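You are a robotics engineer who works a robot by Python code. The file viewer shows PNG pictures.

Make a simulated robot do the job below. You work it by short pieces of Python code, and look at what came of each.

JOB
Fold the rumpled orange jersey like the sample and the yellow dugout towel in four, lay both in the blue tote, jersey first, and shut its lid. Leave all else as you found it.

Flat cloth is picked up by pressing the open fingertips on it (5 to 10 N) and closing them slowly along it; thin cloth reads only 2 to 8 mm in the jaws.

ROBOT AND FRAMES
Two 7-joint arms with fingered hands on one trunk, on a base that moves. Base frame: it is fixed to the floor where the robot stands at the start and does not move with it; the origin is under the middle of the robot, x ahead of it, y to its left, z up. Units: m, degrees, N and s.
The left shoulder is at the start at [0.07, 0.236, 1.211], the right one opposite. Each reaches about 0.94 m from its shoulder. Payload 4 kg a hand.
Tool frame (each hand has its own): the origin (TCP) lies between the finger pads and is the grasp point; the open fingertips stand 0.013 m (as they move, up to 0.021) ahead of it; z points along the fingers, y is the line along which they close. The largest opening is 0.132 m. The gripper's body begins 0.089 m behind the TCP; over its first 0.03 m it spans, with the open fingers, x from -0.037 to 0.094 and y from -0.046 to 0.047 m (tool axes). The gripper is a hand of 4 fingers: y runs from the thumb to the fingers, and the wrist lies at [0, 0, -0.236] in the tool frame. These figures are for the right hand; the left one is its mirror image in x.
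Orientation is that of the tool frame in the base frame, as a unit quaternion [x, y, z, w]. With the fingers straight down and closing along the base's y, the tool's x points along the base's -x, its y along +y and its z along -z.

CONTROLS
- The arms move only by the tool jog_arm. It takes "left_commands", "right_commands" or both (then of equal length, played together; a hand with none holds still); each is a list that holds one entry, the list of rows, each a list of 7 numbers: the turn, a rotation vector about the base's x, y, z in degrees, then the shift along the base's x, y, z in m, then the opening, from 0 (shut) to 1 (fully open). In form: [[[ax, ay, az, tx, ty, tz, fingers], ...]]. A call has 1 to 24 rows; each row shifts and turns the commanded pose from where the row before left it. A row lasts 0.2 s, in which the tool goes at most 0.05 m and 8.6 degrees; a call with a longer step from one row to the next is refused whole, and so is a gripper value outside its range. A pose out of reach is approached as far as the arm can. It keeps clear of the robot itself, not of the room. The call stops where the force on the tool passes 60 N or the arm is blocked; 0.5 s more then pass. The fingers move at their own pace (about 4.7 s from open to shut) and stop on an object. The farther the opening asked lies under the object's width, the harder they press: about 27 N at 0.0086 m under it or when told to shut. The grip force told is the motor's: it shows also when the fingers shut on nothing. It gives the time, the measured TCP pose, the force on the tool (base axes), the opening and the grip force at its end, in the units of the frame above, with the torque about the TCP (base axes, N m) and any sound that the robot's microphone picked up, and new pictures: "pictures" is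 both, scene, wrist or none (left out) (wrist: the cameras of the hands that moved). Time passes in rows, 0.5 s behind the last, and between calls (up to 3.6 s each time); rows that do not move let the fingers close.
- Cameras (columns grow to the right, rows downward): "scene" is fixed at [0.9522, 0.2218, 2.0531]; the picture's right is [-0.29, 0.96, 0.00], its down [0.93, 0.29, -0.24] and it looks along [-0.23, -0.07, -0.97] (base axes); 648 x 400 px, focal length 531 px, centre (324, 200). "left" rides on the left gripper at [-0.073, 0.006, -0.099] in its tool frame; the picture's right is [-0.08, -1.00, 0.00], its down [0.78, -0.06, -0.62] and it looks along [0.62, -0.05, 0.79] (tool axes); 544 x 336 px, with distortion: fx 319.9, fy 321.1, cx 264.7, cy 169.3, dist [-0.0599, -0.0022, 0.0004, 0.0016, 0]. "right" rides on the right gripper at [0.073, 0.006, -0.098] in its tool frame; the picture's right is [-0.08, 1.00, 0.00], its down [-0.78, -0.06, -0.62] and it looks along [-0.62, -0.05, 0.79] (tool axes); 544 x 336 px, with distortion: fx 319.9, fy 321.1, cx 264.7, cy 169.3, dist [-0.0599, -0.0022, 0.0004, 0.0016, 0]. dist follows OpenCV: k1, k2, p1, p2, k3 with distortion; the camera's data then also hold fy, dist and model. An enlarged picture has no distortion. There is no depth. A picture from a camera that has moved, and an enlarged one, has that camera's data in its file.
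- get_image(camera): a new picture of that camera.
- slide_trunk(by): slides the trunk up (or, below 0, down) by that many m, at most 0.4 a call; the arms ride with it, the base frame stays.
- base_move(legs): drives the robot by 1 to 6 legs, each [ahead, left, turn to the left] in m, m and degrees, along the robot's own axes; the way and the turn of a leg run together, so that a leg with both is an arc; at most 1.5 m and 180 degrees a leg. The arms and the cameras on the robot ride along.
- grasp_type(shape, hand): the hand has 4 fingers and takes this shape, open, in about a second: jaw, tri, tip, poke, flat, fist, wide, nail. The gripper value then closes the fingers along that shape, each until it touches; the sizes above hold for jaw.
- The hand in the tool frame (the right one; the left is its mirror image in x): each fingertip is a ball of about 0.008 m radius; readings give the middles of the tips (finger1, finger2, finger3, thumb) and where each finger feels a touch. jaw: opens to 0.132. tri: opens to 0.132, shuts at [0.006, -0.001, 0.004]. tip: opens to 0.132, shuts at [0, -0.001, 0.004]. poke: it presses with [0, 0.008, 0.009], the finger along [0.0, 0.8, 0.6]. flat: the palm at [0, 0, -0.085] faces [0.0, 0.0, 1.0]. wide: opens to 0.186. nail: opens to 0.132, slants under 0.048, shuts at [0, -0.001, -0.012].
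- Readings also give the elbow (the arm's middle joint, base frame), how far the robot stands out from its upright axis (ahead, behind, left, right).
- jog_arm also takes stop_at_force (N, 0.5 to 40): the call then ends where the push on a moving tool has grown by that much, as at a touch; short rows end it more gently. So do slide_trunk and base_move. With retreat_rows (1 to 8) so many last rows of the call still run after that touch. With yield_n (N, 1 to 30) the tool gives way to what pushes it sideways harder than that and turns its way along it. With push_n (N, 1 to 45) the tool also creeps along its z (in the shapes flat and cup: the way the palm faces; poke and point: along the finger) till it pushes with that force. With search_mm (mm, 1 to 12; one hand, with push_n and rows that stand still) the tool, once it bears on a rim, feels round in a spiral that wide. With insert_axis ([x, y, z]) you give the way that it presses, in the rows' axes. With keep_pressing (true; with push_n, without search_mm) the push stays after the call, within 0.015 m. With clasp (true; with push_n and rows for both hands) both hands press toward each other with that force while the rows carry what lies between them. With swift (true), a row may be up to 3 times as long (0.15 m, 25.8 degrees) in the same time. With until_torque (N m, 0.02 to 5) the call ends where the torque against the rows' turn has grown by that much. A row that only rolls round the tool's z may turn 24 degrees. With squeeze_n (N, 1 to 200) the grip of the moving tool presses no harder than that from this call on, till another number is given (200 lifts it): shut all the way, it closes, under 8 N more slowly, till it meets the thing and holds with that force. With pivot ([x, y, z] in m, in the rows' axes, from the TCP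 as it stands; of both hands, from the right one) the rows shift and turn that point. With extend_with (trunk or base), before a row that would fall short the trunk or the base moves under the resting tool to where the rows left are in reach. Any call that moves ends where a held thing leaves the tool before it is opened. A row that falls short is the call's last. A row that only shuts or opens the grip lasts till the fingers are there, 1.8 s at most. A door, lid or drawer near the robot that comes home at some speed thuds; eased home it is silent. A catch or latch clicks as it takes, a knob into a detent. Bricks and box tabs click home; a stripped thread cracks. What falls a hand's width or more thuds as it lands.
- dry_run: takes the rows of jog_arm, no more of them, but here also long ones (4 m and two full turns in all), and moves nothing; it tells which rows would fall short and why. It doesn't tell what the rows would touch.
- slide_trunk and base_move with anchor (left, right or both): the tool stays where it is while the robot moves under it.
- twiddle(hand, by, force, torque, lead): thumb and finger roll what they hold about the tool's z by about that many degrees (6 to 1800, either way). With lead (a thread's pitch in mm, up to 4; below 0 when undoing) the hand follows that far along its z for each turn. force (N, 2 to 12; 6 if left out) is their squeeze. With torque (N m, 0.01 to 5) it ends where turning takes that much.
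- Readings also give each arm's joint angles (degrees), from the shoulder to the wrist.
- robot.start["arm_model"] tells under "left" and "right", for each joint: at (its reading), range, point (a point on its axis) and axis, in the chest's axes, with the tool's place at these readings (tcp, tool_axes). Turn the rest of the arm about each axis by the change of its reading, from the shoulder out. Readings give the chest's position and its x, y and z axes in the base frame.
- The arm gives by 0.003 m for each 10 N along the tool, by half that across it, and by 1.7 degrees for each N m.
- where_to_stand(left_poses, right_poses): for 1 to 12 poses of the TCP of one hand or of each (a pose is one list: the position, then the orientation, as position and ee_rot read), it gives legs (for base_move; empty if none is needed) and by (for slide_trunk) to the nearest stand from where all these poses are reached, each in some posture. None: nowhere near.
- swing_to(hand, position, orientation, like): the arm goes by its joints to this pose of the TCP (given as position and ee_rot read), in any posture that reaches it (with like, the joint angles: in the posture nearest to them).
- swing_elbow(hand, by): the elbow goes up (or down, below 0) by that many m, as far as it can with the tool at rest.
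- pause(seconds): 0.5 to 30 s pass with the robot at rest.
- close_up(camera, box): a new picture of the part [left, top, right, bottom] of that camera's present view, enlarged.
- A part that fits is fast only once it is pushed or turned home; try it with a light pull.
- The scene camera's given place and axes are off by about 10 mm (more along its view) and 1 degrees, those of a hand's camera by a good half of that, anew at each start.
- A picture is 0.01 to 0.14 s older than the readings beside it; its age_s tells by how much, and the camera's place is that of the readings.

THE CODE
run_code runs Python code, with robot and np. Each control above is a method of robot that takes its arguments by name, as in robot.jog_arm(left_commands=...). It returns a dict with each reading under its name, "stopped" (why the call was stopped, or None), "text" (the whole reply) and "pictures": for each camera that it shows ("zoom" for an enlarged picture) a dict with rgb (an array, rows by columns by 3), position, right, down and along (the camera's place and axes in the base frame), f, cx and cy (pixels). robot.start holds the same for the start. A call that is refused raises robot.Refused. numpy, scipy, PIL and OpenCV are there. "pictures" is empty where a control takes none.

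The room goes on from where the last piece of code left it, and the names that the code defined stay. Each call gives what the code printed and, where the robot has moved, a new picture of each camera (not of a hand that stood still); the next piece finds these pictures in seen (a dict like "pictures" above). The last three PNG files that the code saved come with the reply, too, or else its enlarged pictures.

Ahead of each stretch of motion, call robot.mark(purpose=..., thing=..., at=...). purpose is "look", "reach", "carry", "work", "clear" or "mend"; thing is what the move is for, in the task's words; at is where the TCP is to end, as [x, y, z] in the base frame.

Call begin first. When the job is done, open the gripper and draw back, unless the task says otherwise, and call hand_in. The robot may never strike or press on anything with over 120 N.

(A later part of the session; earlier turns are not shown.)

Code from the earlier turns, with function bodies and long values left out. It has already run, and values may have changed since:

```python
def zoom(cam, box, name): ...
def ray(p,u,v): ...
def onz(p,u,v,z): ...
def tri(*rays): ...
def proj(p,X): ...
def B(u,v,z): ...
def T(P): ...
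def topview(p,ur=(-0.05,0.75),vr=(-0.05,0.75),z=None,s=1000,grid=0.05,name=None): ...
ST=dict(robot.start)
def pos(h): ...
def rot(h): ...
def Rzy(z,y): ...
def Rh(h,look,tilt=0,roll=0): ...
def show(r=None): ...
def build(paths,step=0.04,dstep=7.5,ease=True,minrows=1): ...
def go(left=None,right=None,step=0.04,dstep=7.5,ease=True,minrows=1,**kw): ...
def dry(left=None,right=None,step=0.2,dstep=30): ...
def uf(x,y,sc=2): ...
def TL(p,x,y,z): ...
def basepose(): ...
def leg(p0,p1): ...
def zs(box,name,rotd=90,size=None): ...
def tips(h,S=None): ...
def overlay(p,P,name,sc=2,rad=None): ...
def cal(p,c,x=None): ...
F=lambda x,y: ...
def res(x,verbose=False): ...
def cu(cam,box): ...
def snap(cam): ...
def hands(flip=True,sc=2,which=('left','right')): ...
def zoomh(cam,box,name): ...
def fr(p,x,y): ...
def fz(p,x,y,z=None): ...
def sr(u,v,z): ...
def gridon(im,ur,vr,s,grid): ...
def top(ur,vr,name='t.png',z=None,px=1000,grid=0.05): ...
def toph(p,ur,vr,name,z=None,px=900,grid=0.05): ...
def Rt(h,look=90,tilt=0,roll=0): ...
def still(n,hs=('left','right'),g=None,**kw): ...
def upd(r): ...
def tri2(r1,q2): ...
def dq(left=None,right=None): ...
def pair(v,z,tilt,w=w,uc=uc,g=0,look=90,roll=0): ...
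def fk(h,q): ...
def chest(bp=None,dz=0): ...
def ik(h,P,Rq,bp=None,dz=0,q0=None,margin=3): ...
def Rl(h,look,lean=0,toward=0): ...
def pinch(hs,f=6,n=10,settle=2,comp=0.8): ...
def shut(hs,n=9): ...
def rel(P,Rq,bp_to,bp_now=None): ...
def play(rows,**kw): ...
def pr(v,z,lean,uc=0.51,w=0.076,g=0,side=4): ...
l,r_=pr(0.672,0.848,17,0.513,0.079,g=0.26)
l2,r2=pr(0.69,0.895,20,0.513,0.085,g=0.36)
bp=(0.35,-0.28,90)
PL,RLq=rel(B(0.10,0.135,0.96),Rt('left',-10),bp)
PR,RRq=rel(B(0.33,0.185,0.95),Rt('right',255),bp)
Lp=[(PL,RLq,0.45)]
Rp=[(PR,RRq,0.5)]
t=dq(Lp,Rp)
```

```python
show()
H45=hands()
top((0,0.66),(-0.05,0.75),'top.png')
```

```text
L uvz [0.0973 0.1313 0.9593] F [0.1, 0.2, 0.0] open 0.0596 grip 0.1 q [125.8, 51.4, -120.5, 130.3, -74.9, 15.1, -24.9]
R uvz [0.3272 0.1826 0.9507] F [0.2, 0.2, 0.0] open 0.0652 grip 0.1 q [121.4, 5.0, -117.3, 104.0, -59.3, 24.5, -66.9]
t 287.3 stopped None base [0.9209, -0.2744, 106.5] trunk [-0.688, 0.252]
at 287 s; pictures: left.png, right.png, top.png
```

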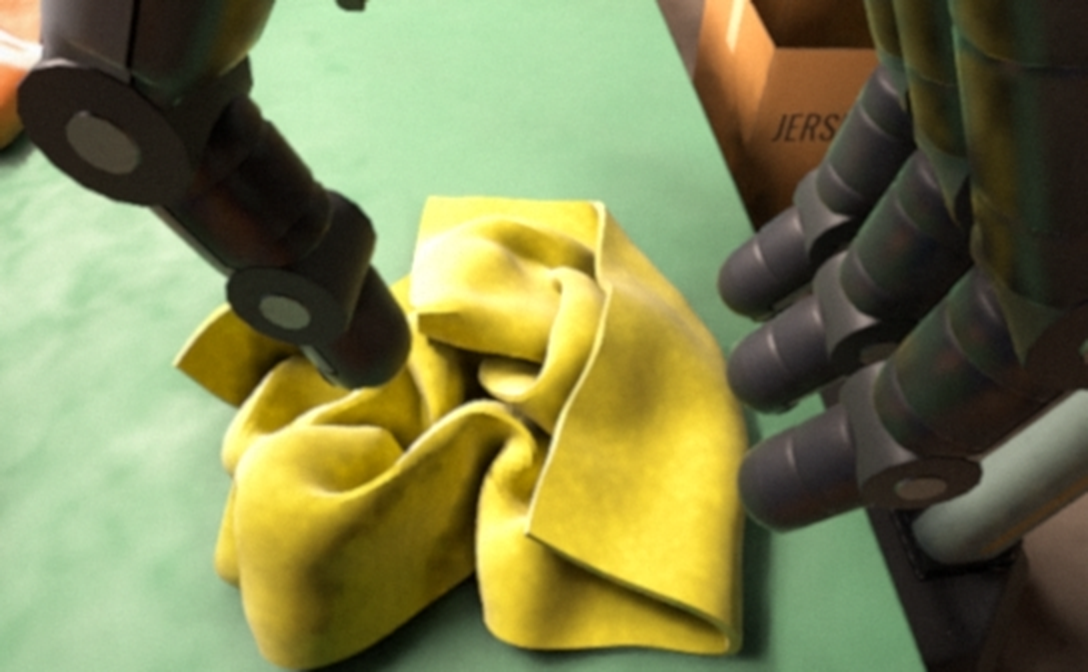

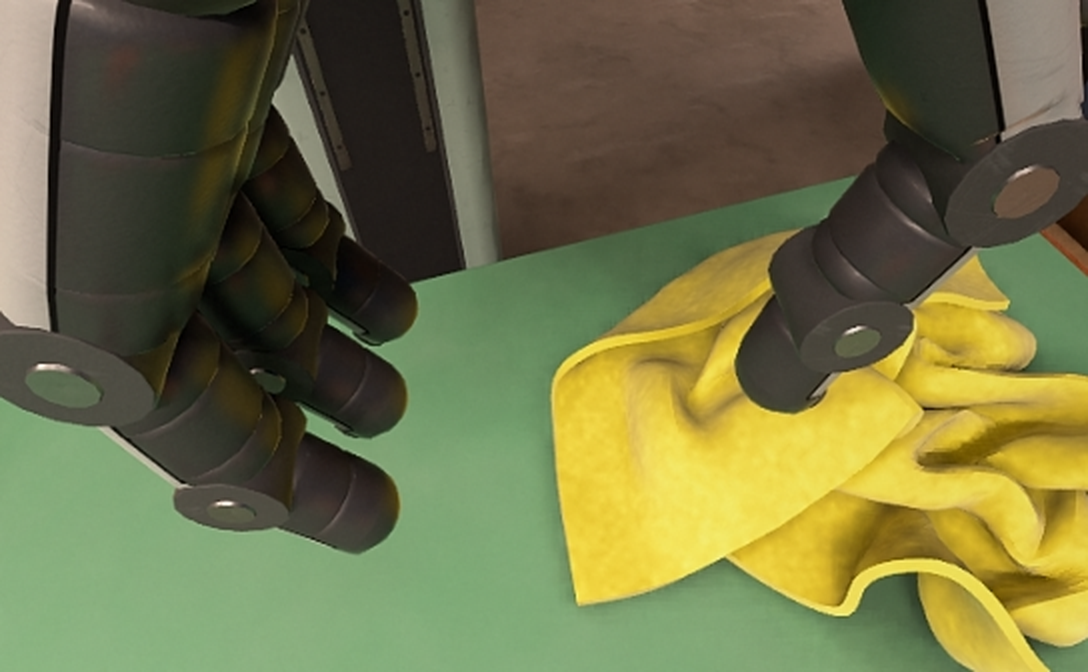

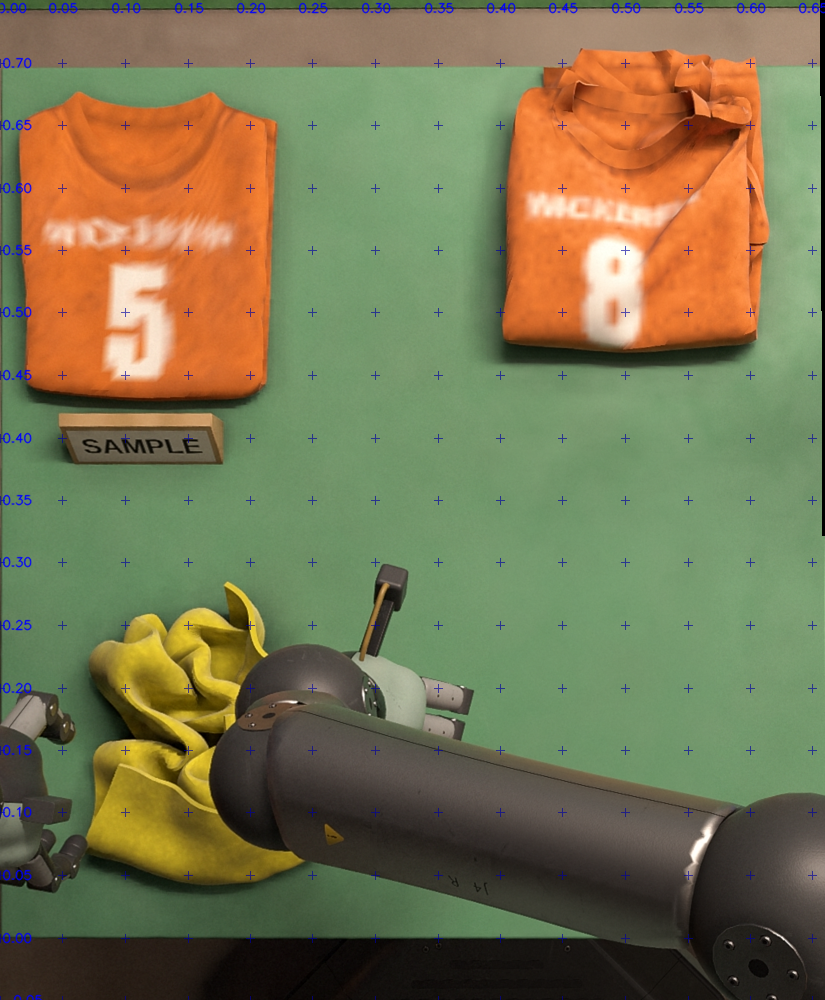

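```python
pl,pr_=H45['left'],H45['right']
for nm,a,b in [('T1',(428,198),(578,603)),('T2',(530,532),(1008,305)),('bend',(600,205),(560,372)),('longbend',(418,315),(922,412))]:
    X,e=tri(fr(pl,*a),fr(pr_,*b));print(nm,T(X).round(4),np.round(e,4))
zoomh('left',[150,20,400,180],'zl.png')
zoomh('right',[40,10,320,240],'zr.png')
```

```text
T1 [0.3247 0.1885 0.8102] [0. 0.]
T2 [0.1067 0.1425 0.8453] [0.0006 0.0006]
bend [0.2997 0.0922 0.8172] [0.0014 0.0014]
longbend [0.1926 0.1803 0.8599] [0.0002 0.0002]
at 287 s; pictures: zl.png, zr.png
```

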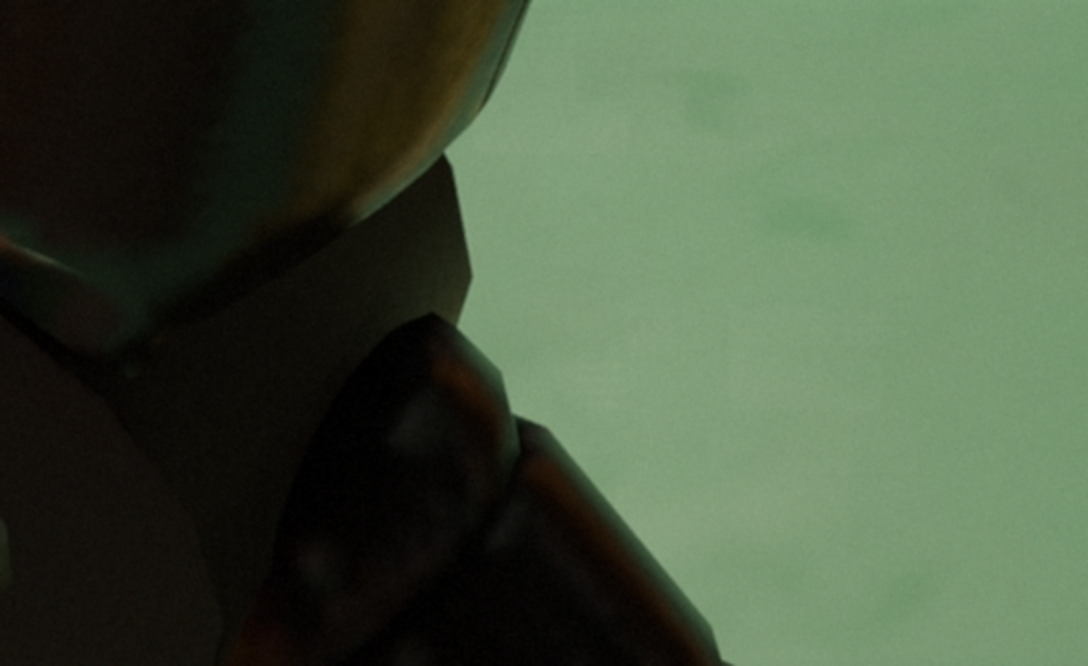

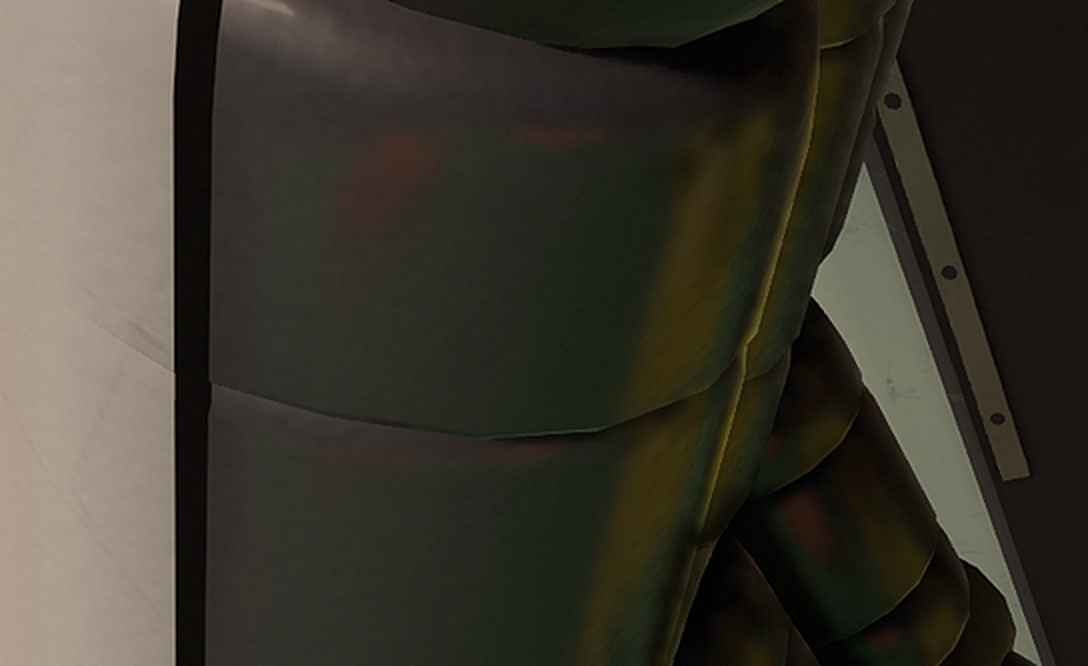

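```python
z1=zoomh('left',[330,330,830,672],'zl.png')
z2=zoomh('right',[480,230,1088,650],'zr.png')
```

```text
at 287 s; pictures: zl.png, zr.png
```

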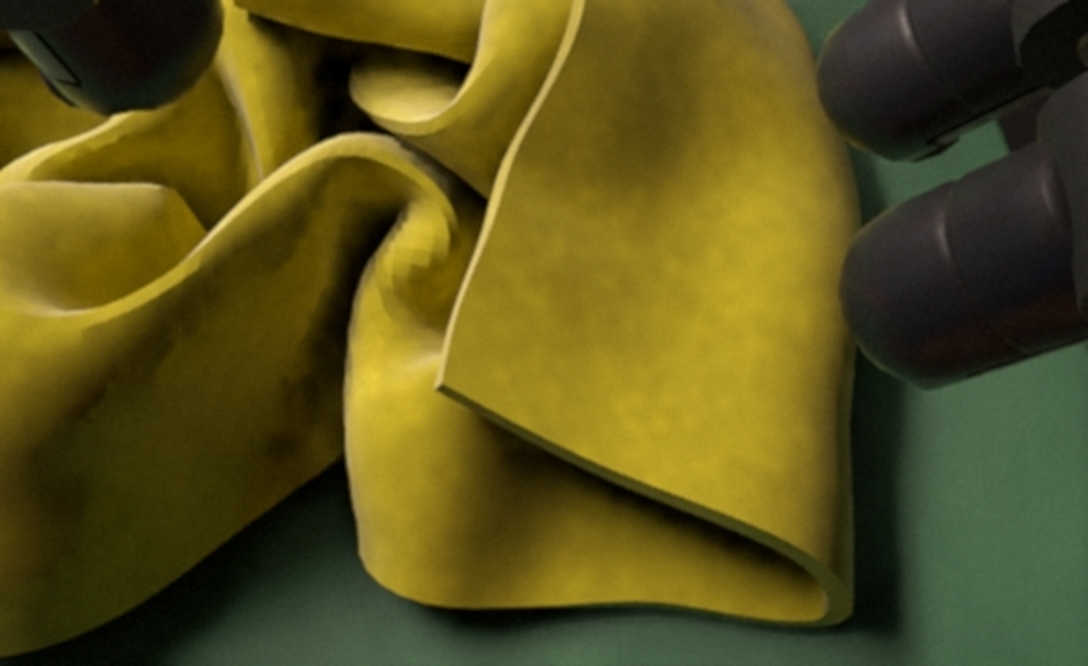

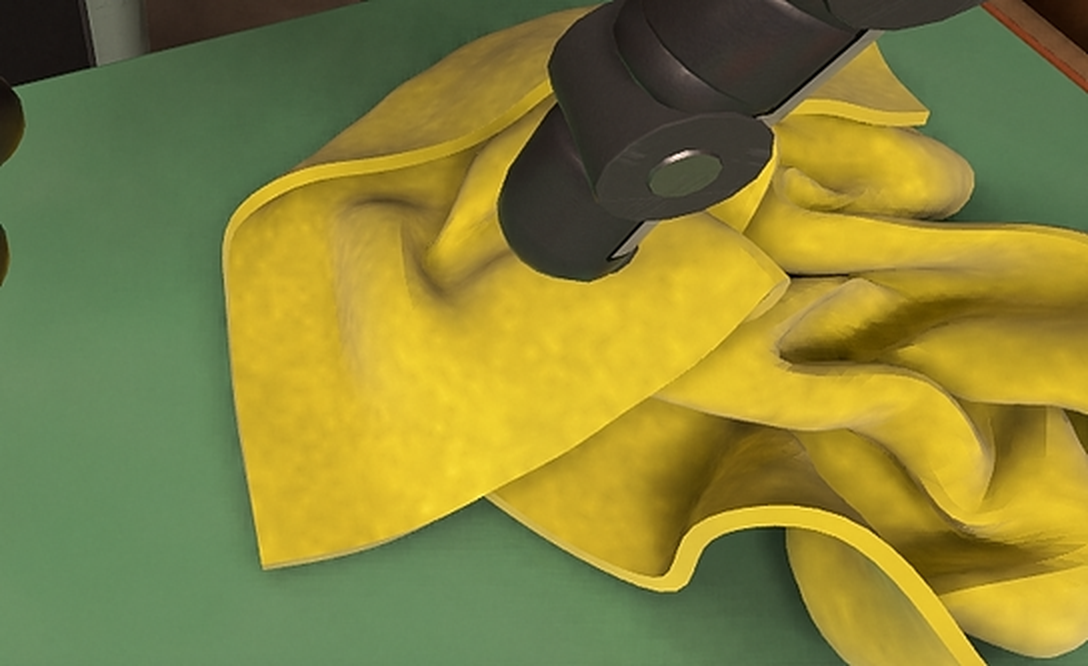

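```python
def epi(pa,a,pb,zs):
    o,d=fr(pa,*a);out=[]
    for z in zs:
        X=o+d*(z-o[2])/d[2]
        c=X-np.array(pb['position']);x=c@np.array(pb['right']);y=c@np.array(pb['down']);w_=c@np.array(pb['along'])
        H_,W_=pb['rgb'].shape[:2]
        px=pb['cx']+pb['f']*x/w_;py=pb['cy']+pb['f']*y/w_
        out.append((z,T(X).round(3).tolist(),round((W_-.5-px)*2),round((H_-.5-py)*2)))
    return out
for nm,a in [('T2',(440,387)),('curl',(432,235)),('humpend',(365,565)),('ridge',(385,400)),('ridge2',(385,300)),('edge3cm',(490,220)),('arch',(350,140))]:
    print(nm,epi(z1,a,z2,[0.81,0.82,0.83,0.84,0.85]))
top((0.0,0.35),(0.0,0.32),'top.png',0.835,900,0.02)
```

```text
T2 [(0.81, [0.12, 0.144, 0.81], 830, 204), (0.82, [0.116, 0.143, 0.82], 856, 182), (0.83, [0.112, 0.143, 0.83], 883, 158), (0.84, [0.108, 0.143, 0.84], 912, 132), (0.85, [0.105, 0.143, 0.85], 942, 106)]
curl [(0.81, [0.155, 0.143, 0.81], 736, 233), (0.82, [0.149, 0.143, 0.82], 764, 209), (0.83, [0.144, 0.143, 0.83], 794, 184), (0.84, [0.139, 0.143, 0.84], 825, 158), (0.85, [0.134, 0.143, 0.85], 858, 130)]
humpend [(0.81, [0.087, 0.16, 0.81], 953, 217), (0.82, [0.085, 0.159, 0.82], 977, 194), (0.83, [0.082, 0.158, 0.83], 1003, 169), (0.84, [0.08, 0.157, 0.84], 1029, 143), (0.85, [0.077, 0.157, 0.85], 1057, 117)]
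ridge [(0.81, [0.118, 0.155, 0.81], 860, 231), (0.82, [0.114, 0.154, 0.82], 886, 208), (0.83, [0.111, 0.154, 0.83], 913, 183), (0.84, [0.107, 0.153, 0.84], 942, 156), (0.85, [0.103, 0.153, 0.85], 972, 129)]
ridge2 [(0.81, [0.14, 0.154, 0.81], 799, 249), (0.82, [0.135, 0.154, 0.82], 827, 224), (0.83, [0.131, 0.153, 0.83], 856, 199), (0.84, [0.126, 0.152, 0.84], 886, 172), (0.85, [0.121, 0.152, 0.85], 918, 144)]
edge3cm [(0.81, [0.157, 0.13, 0.81], 702, 202), (0.82, [0.152, 0.13, 0.82], 731, 179), (0.83, [0.146, 0.131, 0.83], 760, 156), (0.84, [0.141, 0.131, 0.84], 791, 131), (0.85, [0.136, 0.132, 0.85], 824, 104)]
arch [(0.81, [0.181, 0.161, 0.81], 697, 306), (0.82, [0.175, 0.16, 0.82], 728, 279), (0.83, [0.169, 0.159, 0.83], 760, 252), (0.84, [0.162, 0.158, 0.84], 793, 222), (0.85, [0.156, 0.158, 0.85], 829, 192)]
at 287 s; pictures: top.png
```

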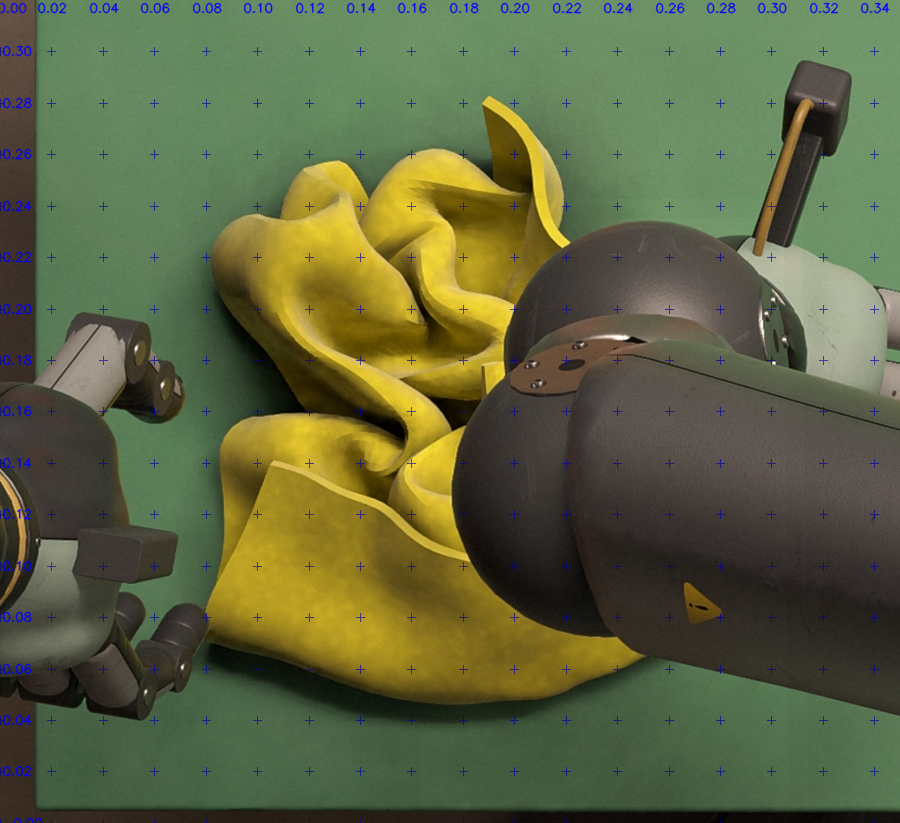

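```python
toph(pr_,(0.2,0.4),(0.06,0.26),'a.png',0.809,800,0.02)
toph(pl,(0.2,0.4),(0.06,0.26),'b.png',0.809,800,0.02)
print(tips('left')-pos('left'));print(ST['left_fingertips'],ST['right_fingertips'])
for j in robot.start['arm_model']['left']['joints'] if 'joints' in robot.start['arm_model']['left'] else []: print(j['range'])
RL=Rl('left',-15,25,255)
print(RL.apply([0,0,1]),T(B(0,0,0)+RL.apply([0,0,1])),T(B(0,0,0)+RL.apply([0,1,0])))
print(dq([(B(0.115,0.13,0.85),RL,0.35)],[(B(0.295,0.17,0.8215),Rt('right',255),0.36)]))
```

```text
[[-0.01812498 -0.04045296 -0.00499833]
 [ 0.00408365 -0.03836438 -0.00545055]
 [ 0.02741011 -0.03463449 -0.00609405]
 [-0.004463    0.04006757 -0.00374321]]
[[-0.0227, 0.0381, 0.0048], [-0.0004, 0.0386, 0.0053], [0.0232, 0.0376, 0.006], [0.0002, -0.0403, 0.0039]] [[0.0227, 0.0415, 0.0048], [0.0, 0.0406, 0.005], [-0.0233, 0.0398, 0.0051], [-0.0003, -0.0413, 0.0035]]
[ 0.00923411 -0.42251737 -0.90630779] [-0.10938165 -0.40821789 -0.90630779] [-0.23456972 -0.8754261   0.42261826]
every row is in reach
at 287 s; pictures: scene, a.png, b.png
```

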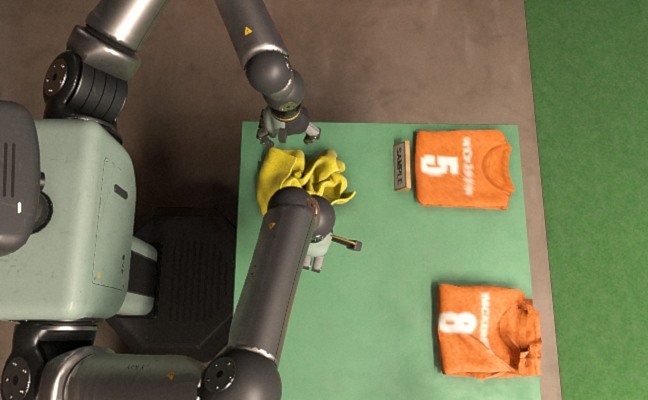

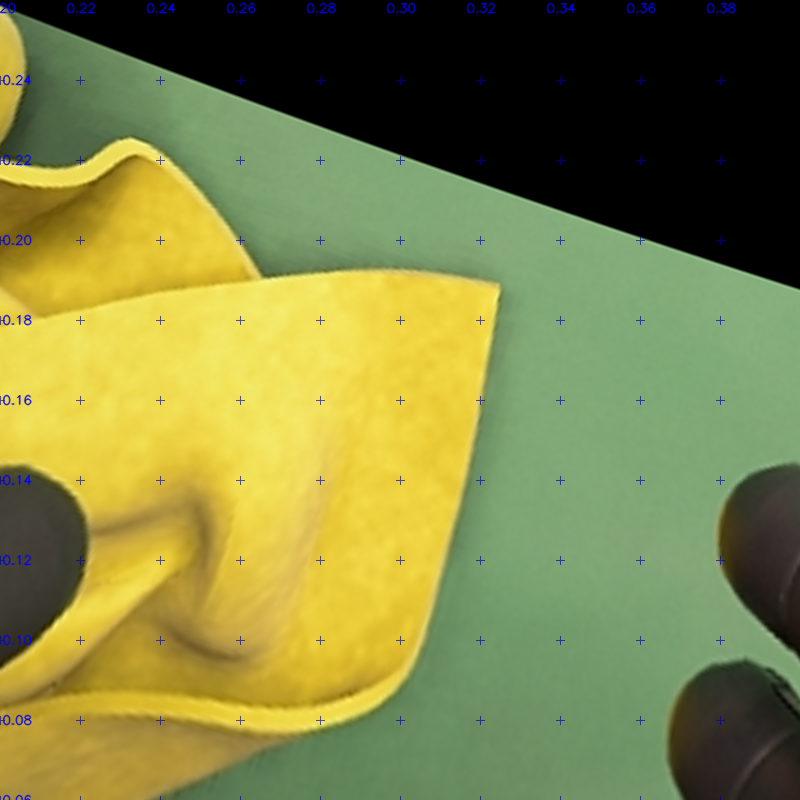

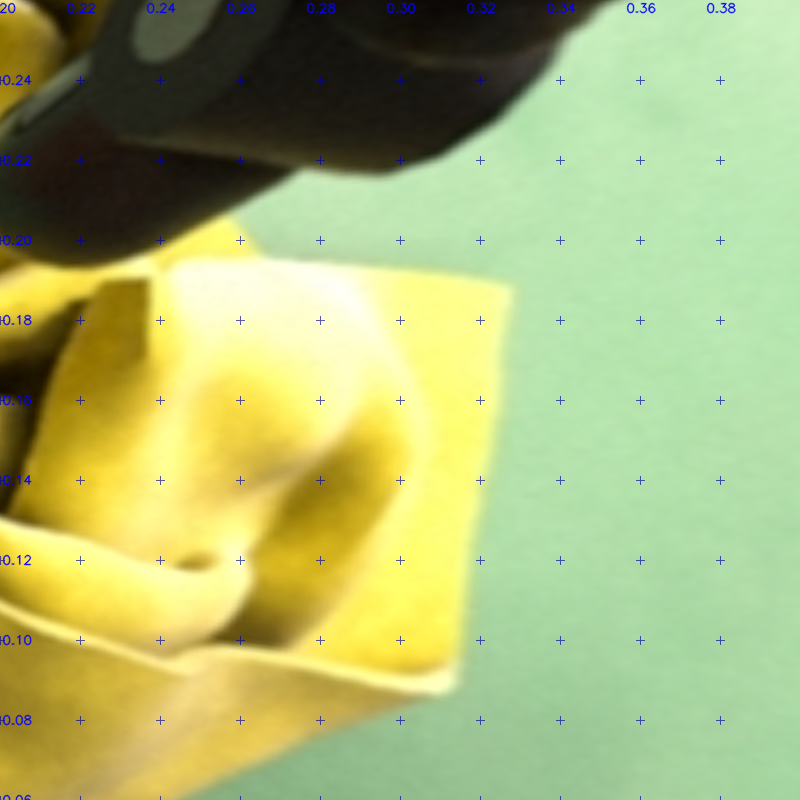

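```python
def thumb_at(u,v,z,R,g): return B(u,v,z)-R.apply([0,-(0.010+0.066*g),0.004])
RR=Rt('right',260)
Lp=[(thumb_at(0.122,0.165,0.885,RL,0.32),RL,0.32),(thumb_at(0.123,0.157,0.848,RL,0.30),RL,0.30)]
Rp=[(B(0.299,0.170,0.885),RR,0.38),(B(0.298,0.169,0.848),RR,0.36)]
print(dq(Lp,Rp))
robot.mark(purpose='reach',thing='yellow dugout towel',at=list(map(float,Lp[-1][0])))
go(Lp,Rp,step=0.03);show()
H46=hands()
for h in('left','right'): print([T(x).round(3).tolist() for x in tips(h)])
```

```text
every row is in reach
L uvz [0.1166 0.1324 0.8644] F [-0.1, 0.6, 0.3] open 0.0376 grip 0.0 q [111.3, 28.2, -131.8, 104.3, -70.9, 31.1, -38.5]
R uvz [0.2975 0.1683 0.8479] F [0.0, -0.1, 0.1] open 0.048 grip 0.0 q [110.2, -2.6, -122.5, 99.5, -54.1, 14.8, -68.6]
t 289.0 stopped None base [0.921, -0.2743, 106.5] trunk [-0.688, 0.252]
[[0.087, 0.112, 0.871], [0.11, 0.106, 0.872], [0.132, 0.1, 0.872], [0.122, 0.154, 0.851]]
[[0.334, 0.185, 0.843], [0.33, 0.162, 0.842], [0.326, 0.14, 0.842], [0.266, 0.174, 0.844]]
at 289 s; pictures: scene, right, left, left.png, right.png
```

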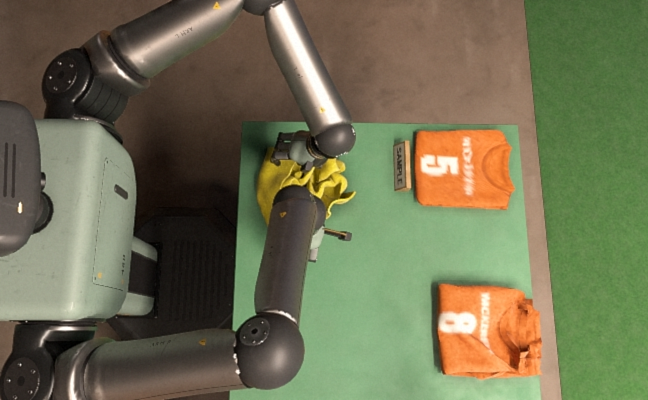

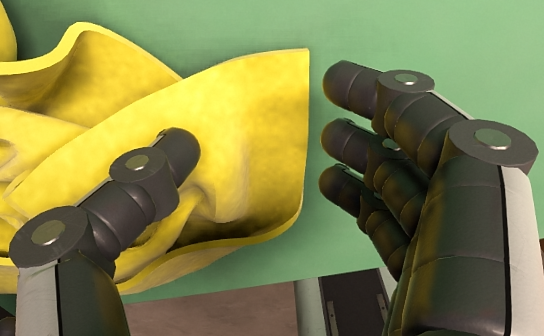

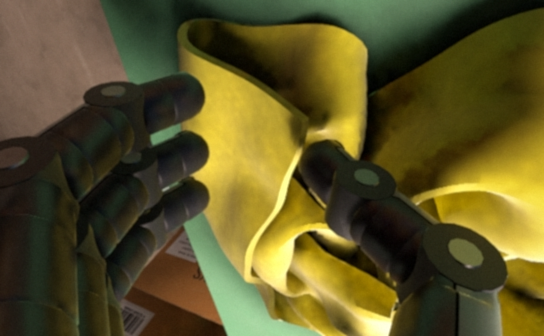

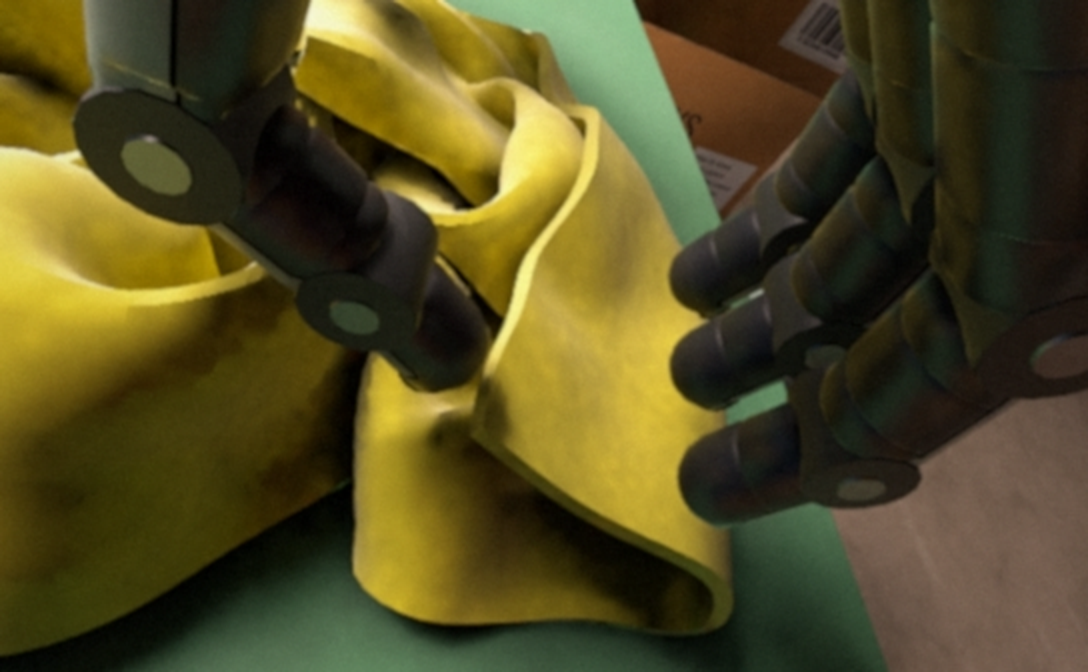

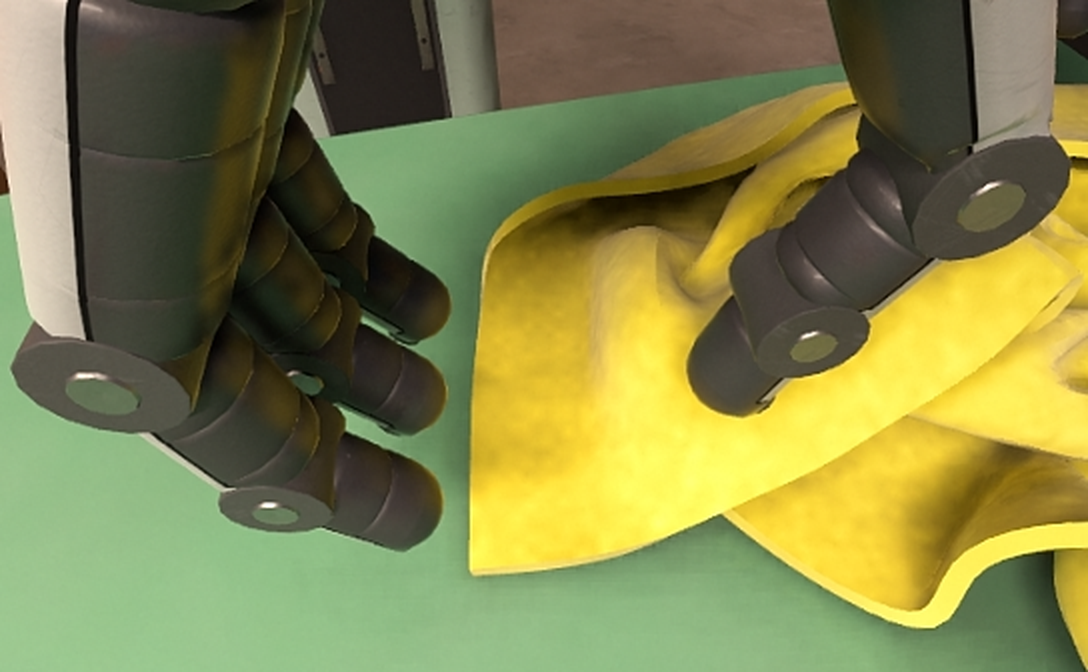

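```python
z1=zoomh('left',[300,260,700,520],'zl.png')
print(fz(H46['left'],470,430,0.843),fz(H46['left'],490,360,0.843),fz(H46['left'],520,275,0.843))
X,e=tri(fr(H46['left'],470,432),fr(H45['left'],530,532));print(T(X),e)
```

```text
[0.1089 0.1454 0.843 ] [0.1253 0.1394 0.843 ] [0.1497 0.1289 0.843 ]
[0.111721  0.1421564 0.8346585] [0.0007009936877426645, 0.0007009936877426636]
at 289 s; pictures: zl.png
```

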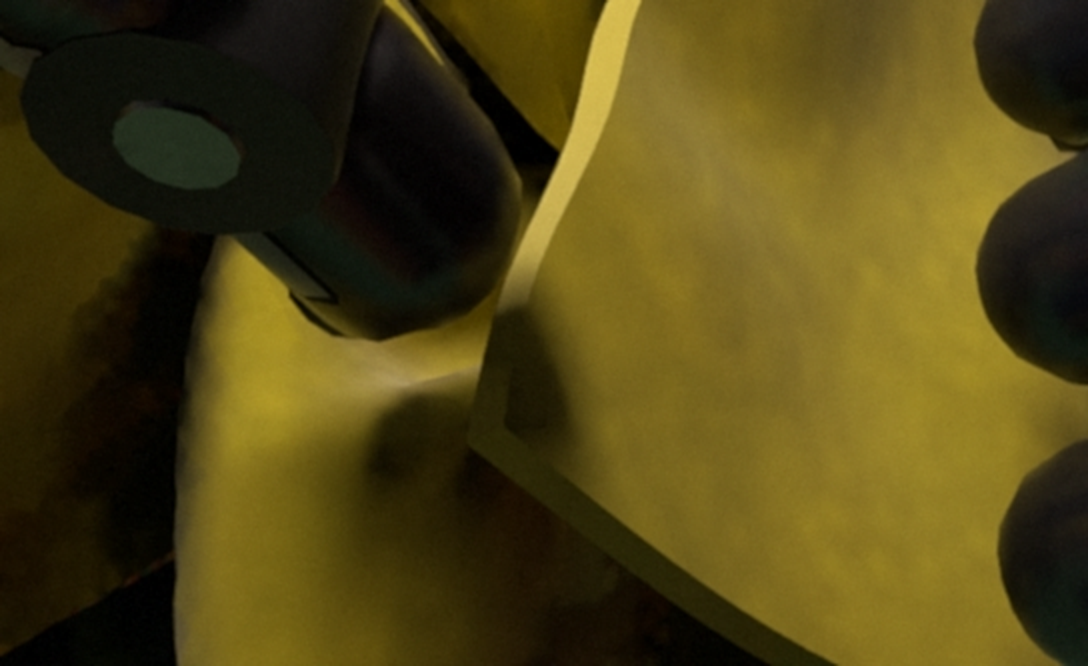

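```python
go([(thumb_at(0.124,0.155,0.831,RL,0.30),RL,0.30)],[(B(0.298,0.170,0.8225),RR,0.36)],step=0.012);show()
H47=hands()
for h in('left','right'): print([T(x).round(3).tolist() for x in tips(h)])
z1=zoomh('left',[280,220,720,520],'zl.png')
```

```text
L uvz [0.1173 0.1303 0.8471] F [-0.1, 0.5, -0.1] open 0.0396 grip 0.1 q [109.2, 27.9, -132.1, 103.7, -69.8, 29.3, -38.1]
R uvz [0.2983 0.1706 0.8223] F [0.1, 0.0, 1.0] open 0.0484 grip 0.0 q [107.4, -3.5, -124.4, 97.9, -52.9, 12.3, -69.7]
t 290.1 stopped None base [0.921, -0.2742, 106.5] trunk [-0.688, 0.252]
[[0.088, 0.11, 0.854], [0.11, 0.104, 0.855], [0.133, 0.098, 0.855], [0.124, 0.154, 0.831]]
[[0.334, 0.188, 0.818], [0.329, 0.165, 0.817], [0.326, 0.142, 0.817], [0.265, 0.177, 0.819]]
at 290 s; pictures: scene, right, left, left.png, right.png, zl.png
```

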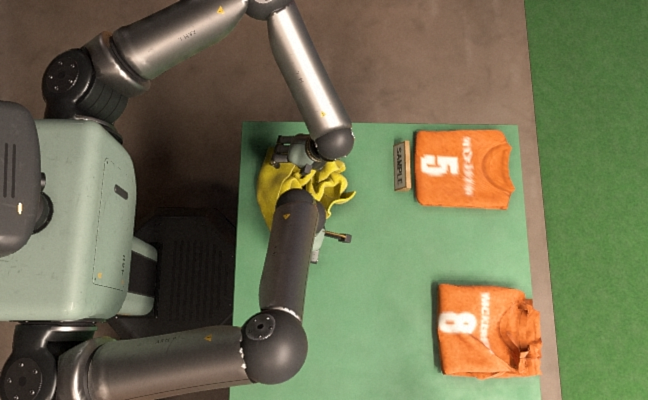

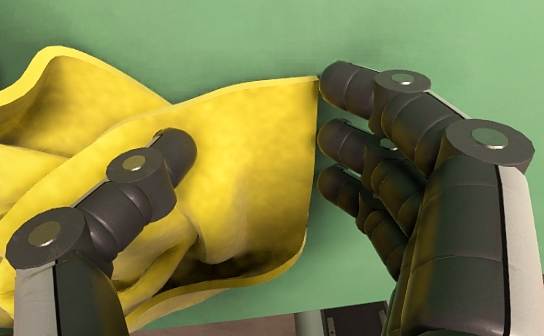

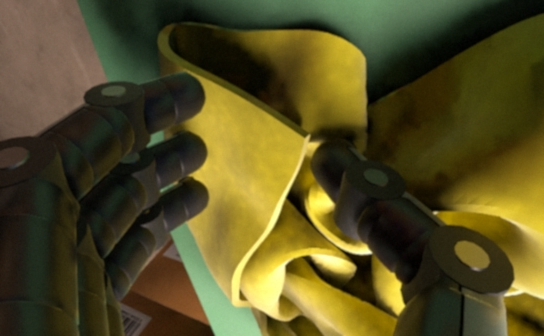

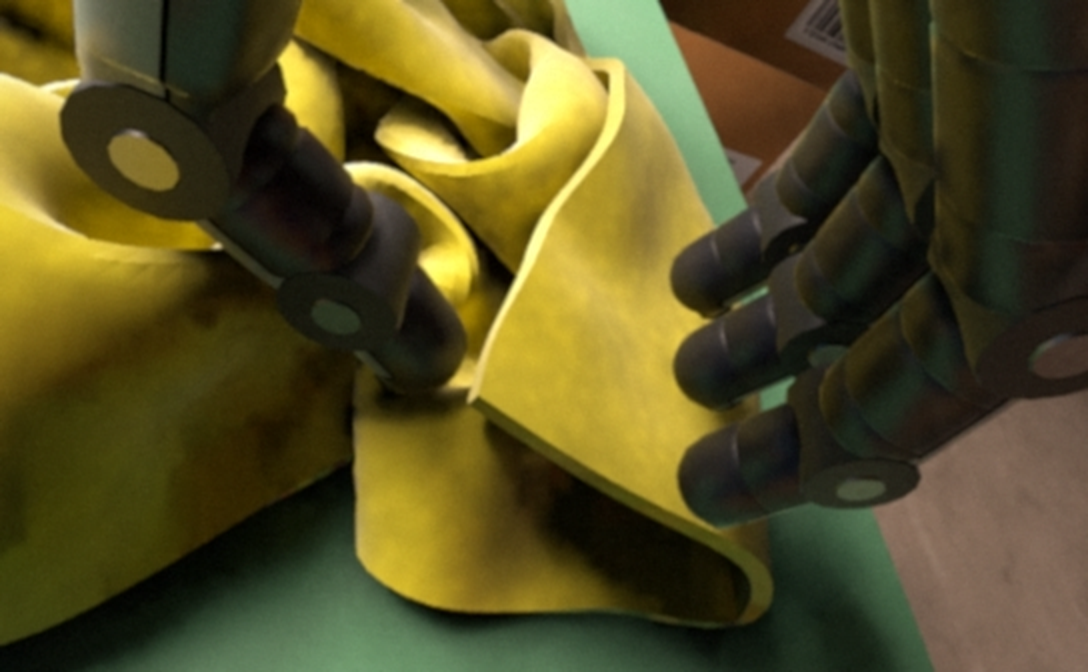

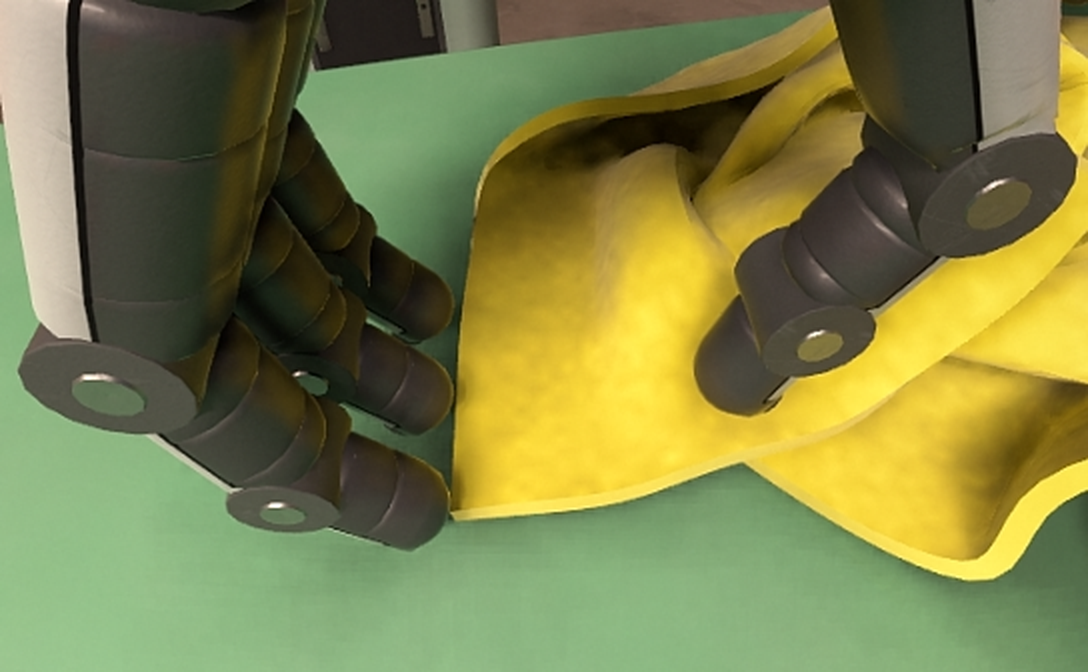

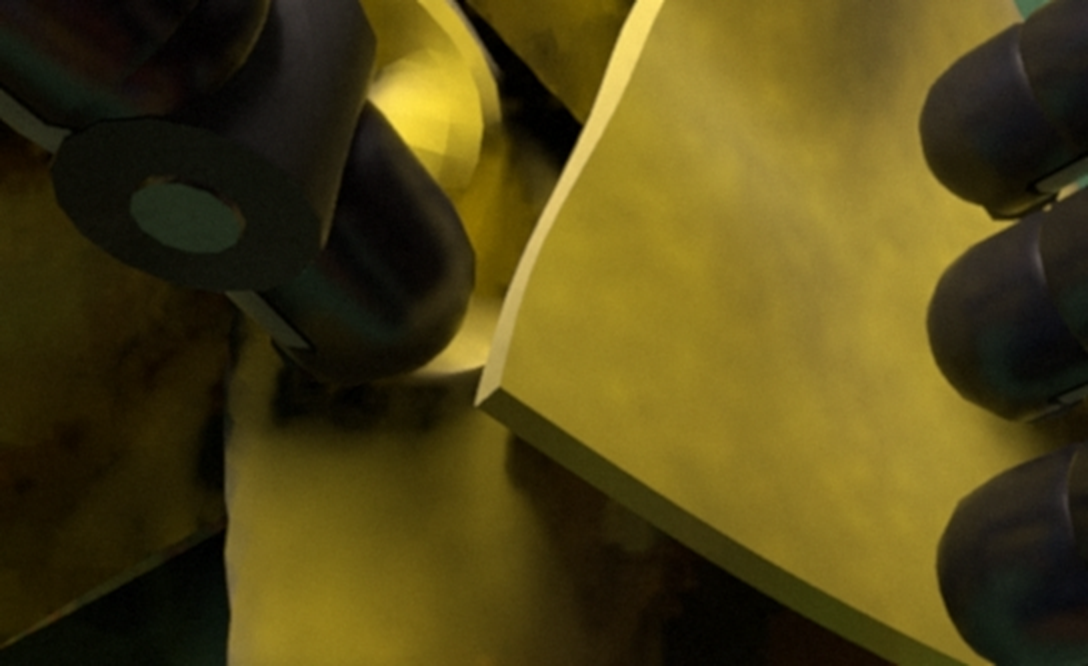

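```python
X,e=tri(fr(H46['left'],470,432),fr(H47['left'],469,401));print(T(X),e)
X,e=tri(fr(H45['left'],527,535),fr(H47['left'],469,401));print(T(X),e)
for z in(0.83,0.835,0.84,0.845): print(z,fz(H47['left'],469,401,z),fz(H47['left'],490,335,z),fz(H47['left'],600,470,z))
print(ST['left_touch'] if 'left_touch' in ST else None, ST.get('right_touch'))
```

```text
[0.11831188 0.13936367 0.82194554] [0.0019238371155227126, 0.0019238371155227486]
[0.11360847 0.14358917 0.82808545] [0.0010832631475102541, 0.0010832631475103164]
0.83 [0.1137 0.1446 0.83  ] [0.1294 0.1385 0.83  ] [0.1    0.1186 0.83  ]
0.835 [0.111  0.1465 0.835 ] [0.126  0.1407 0.835 ] [0.098  0.1218 0.835 ]
0.84 [0.1084 0.1484 0.84  ] [0.1226 0.1429 0.84  ] [0.096 0.125 0.84 ]
0.845 [0.1057 0.1504 0.845 ] [0.1191 0.1452 0.845 ] [0.094  0.1282 0.845 ]
None None
at 290 s; pictures: none, as the robot has not moved
```

```python
A,Bq,C=H45['left'],H46['left'],H47['left']
for nm,pts in [('loop in',[(724,637),(712,605),(747,596)]),('low corner',[(490,638),(358,578),(362,568)]),('ridge T',[(476,572),(352,482),(352,466)]),('bend',[(600,207),(592,110),(617,64)])]:
    r=[fr(p,*q) for p,q in zip((A,Bq,C),pts)]
    print(nm,[ (T(tri(r[i],r[j])[0]).round(4).tolist(),round(tri(r[i],r[j])[1][0],4)) for i,j in((0,1),(0,2),(1,2))])
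for p in (A,Bq,C): print(T(np.array(p['position'])))
```

```text
loop in [([0.0749, 0.0774, 0.8171], 0.0013), ([0.0749, 0.0769, 0.8149], 0.0009), ([0.0785, 0.0617, 0.7984], 0.0003)]
low corner [([0.0879, 0.1596, 0.8035], 0.0035), ([0.0873, 0.1597, 0.8031], 0.0028), ([0.1151, 0.1403, 0.7015], 0.0001)]
ridge T [([0.1058, 0.1631, 0.8184], 0.0017), ([0.1062, 0.1633, 0.8138], 0.0006), ([0.1462, 0.1457, 0.717], 0.0005)]
bend [([0.2425, 0.0937, 0.8476], 0.0152), ([0.248, 0.0911, 0.8449], 0.0147), ([0.2131, 0.0984, 0.85], 0.0004)]
[0.02630969 0.14013116 1.05317214]
[0.05734323 0.18685444 0.9505289 ]
[0.0581773  0.18473859 0.93342694]
at 290 s; pictures: none, as the robot has not moved
```

```python
go([(thumb_at(0.124,0.153,0.823,RL,0.30),RL,0.30),(thumb_at(0.121,0.137,0.8215,RL,0.30),RL,0.30)],step=0.008);show()
H48=hands(which=['left'])
print([T(x).round(3).tolist() for x in tips('left')])
z1=zoomh('left',[280,220,720,520],'zl.png')
```

```text
L uvz [0.1147 0.1135 0.8385] F [-0.2, 0.8, 1.2] open 0.04 grip 0.0 q [108.4, 29.7, -131.9, 107.0, -69.0, 26.8, -36.1]
R uvz [0.2982 0.1708 0.823 ] F [-0.2, 0.1, 1.3] open 0.0464 grip 0.0 q [107.5, -3.5, -124.4, 98.0, -52.8, 12.3, -69.7]
t 291.6 stopped None base [0.921, -0.2742, 106.5] trunk [-0.688, 0.252]
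[[0.085, 0.093, 0.845], [0.107, 0.087, 0.846], [0.13, 0.081, 0.846], [0.121, 0.138, 0.824]]
at 292 s; pictures: scene, left, left.png, zl.png
```

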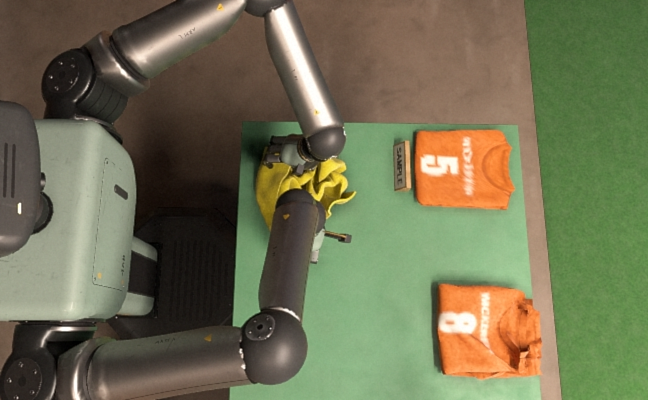

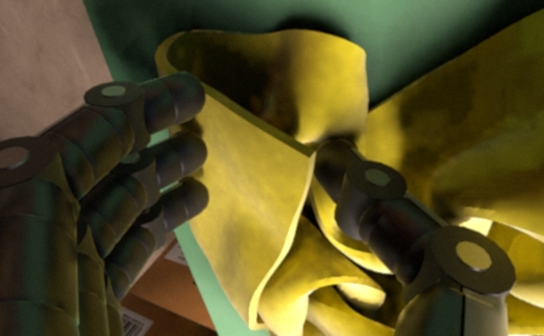

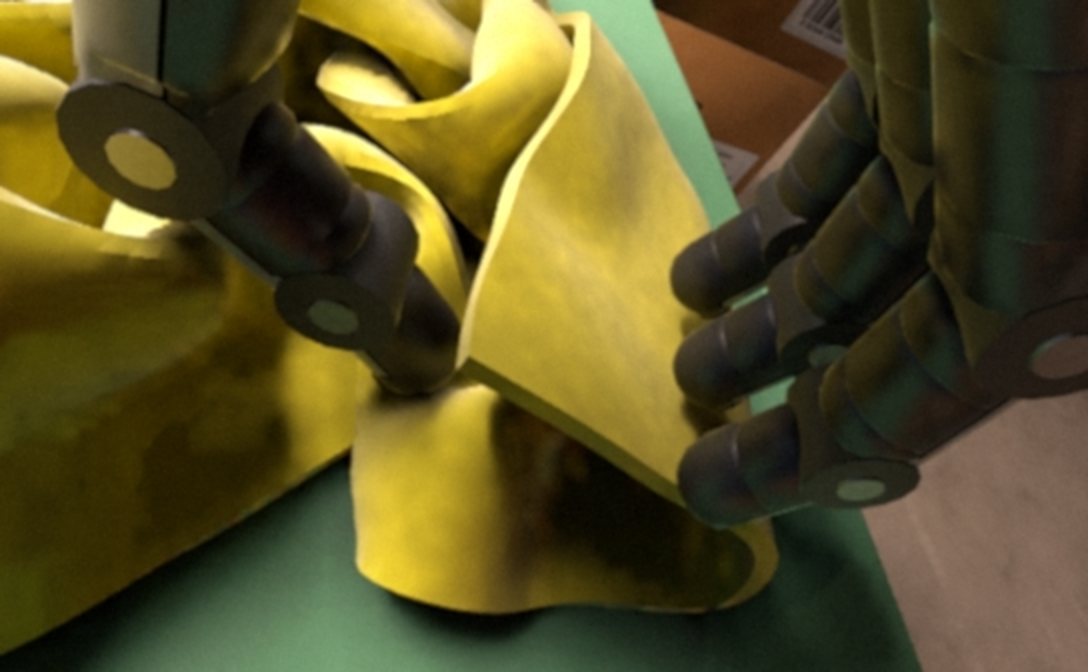

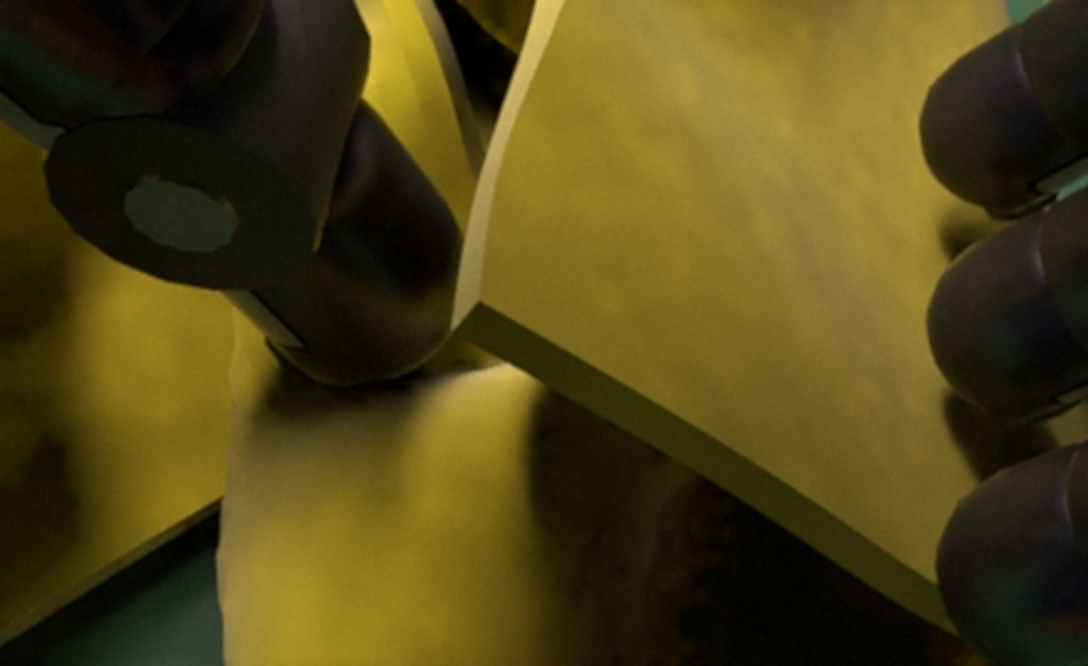

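```python
D=H48['left']
for z in(0.83,0.835,0.84,0.845,0.85): print(z,fz(D,456,371,z),fz(D,480,270,z),fz(D,600,455,z))
print(fz(D,362,570,0.8035),fz(D,752,565,0.816))
```

```text
0.83 [0.1126 0.1329 0.83  ] [0.1368 0.1259 0.83  ] [0.0971 0.1066 0.83  ]
0.835 [0.1096 0.1348 0.835 ] [0.1325 0.1281 0.835 ] [0.0949 0.1099 0.835 ]
0.84 [0.1066 0.1366 0.84  ] [0.1282 0.1303 0.84  ] [0.0927 0.1131 0.84  ]
0.845 [0.1036 0.1385 0.845 ] [0.1239 0.1325 0.845 ] [0.0906 0.1163 0.845 ]
0.85 [0.1006 0.1403 0.85  ] [0.1197 0.1347 0.85  ] [0.0884 0.1195 0.85  ]
[0.0853 0.1446 0.8035] [0.0782 0.065  0.816 ]
at 292 s; pictures: none, as the robot has not moved
```

```python
go([(thumb_at(0.120,0.135,0.830,RL,0.30),RL,0.30),(thumb_at(0.117,0.123,0.833,RL,0.2),RL,0.2),(thumb_at(0.116,0.118,0.836,RL,0.0),RL,0.0)],step=0.0035,ease=False);still(2,['left']);show()
print([T(x).round(3).tolist() for x in tips('left')])
H49=hands()
```

```text
L uvz [0.1138 0.1099 0.8433] F [-0.1, 0.5, 0.1] open 0.004 grip 26.4 q [108.9, 30.2, -131.6, 108.0, -69.6, 26.9, -35.8]
R uvz [0.2983 0.1708 0.8228] F [0.1, 0.0, 0.8] open 0.0482 grip 0.0 q [107.5, -3.5, -124.4, 98.0, -52.9, 12.3, -69.7]
t 294.5 stopped None base [0.921, -0.2742, 106.5] trunk [-0.688, 0.252]
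[[0.09, 0.113, 0.843], [0.11, 0.094, 0.845], [0.137, 0.106, 0.842], [0.114, 0.112, 0.843]]
at 294 s; pictures: scene, left, left.png, right.png
```

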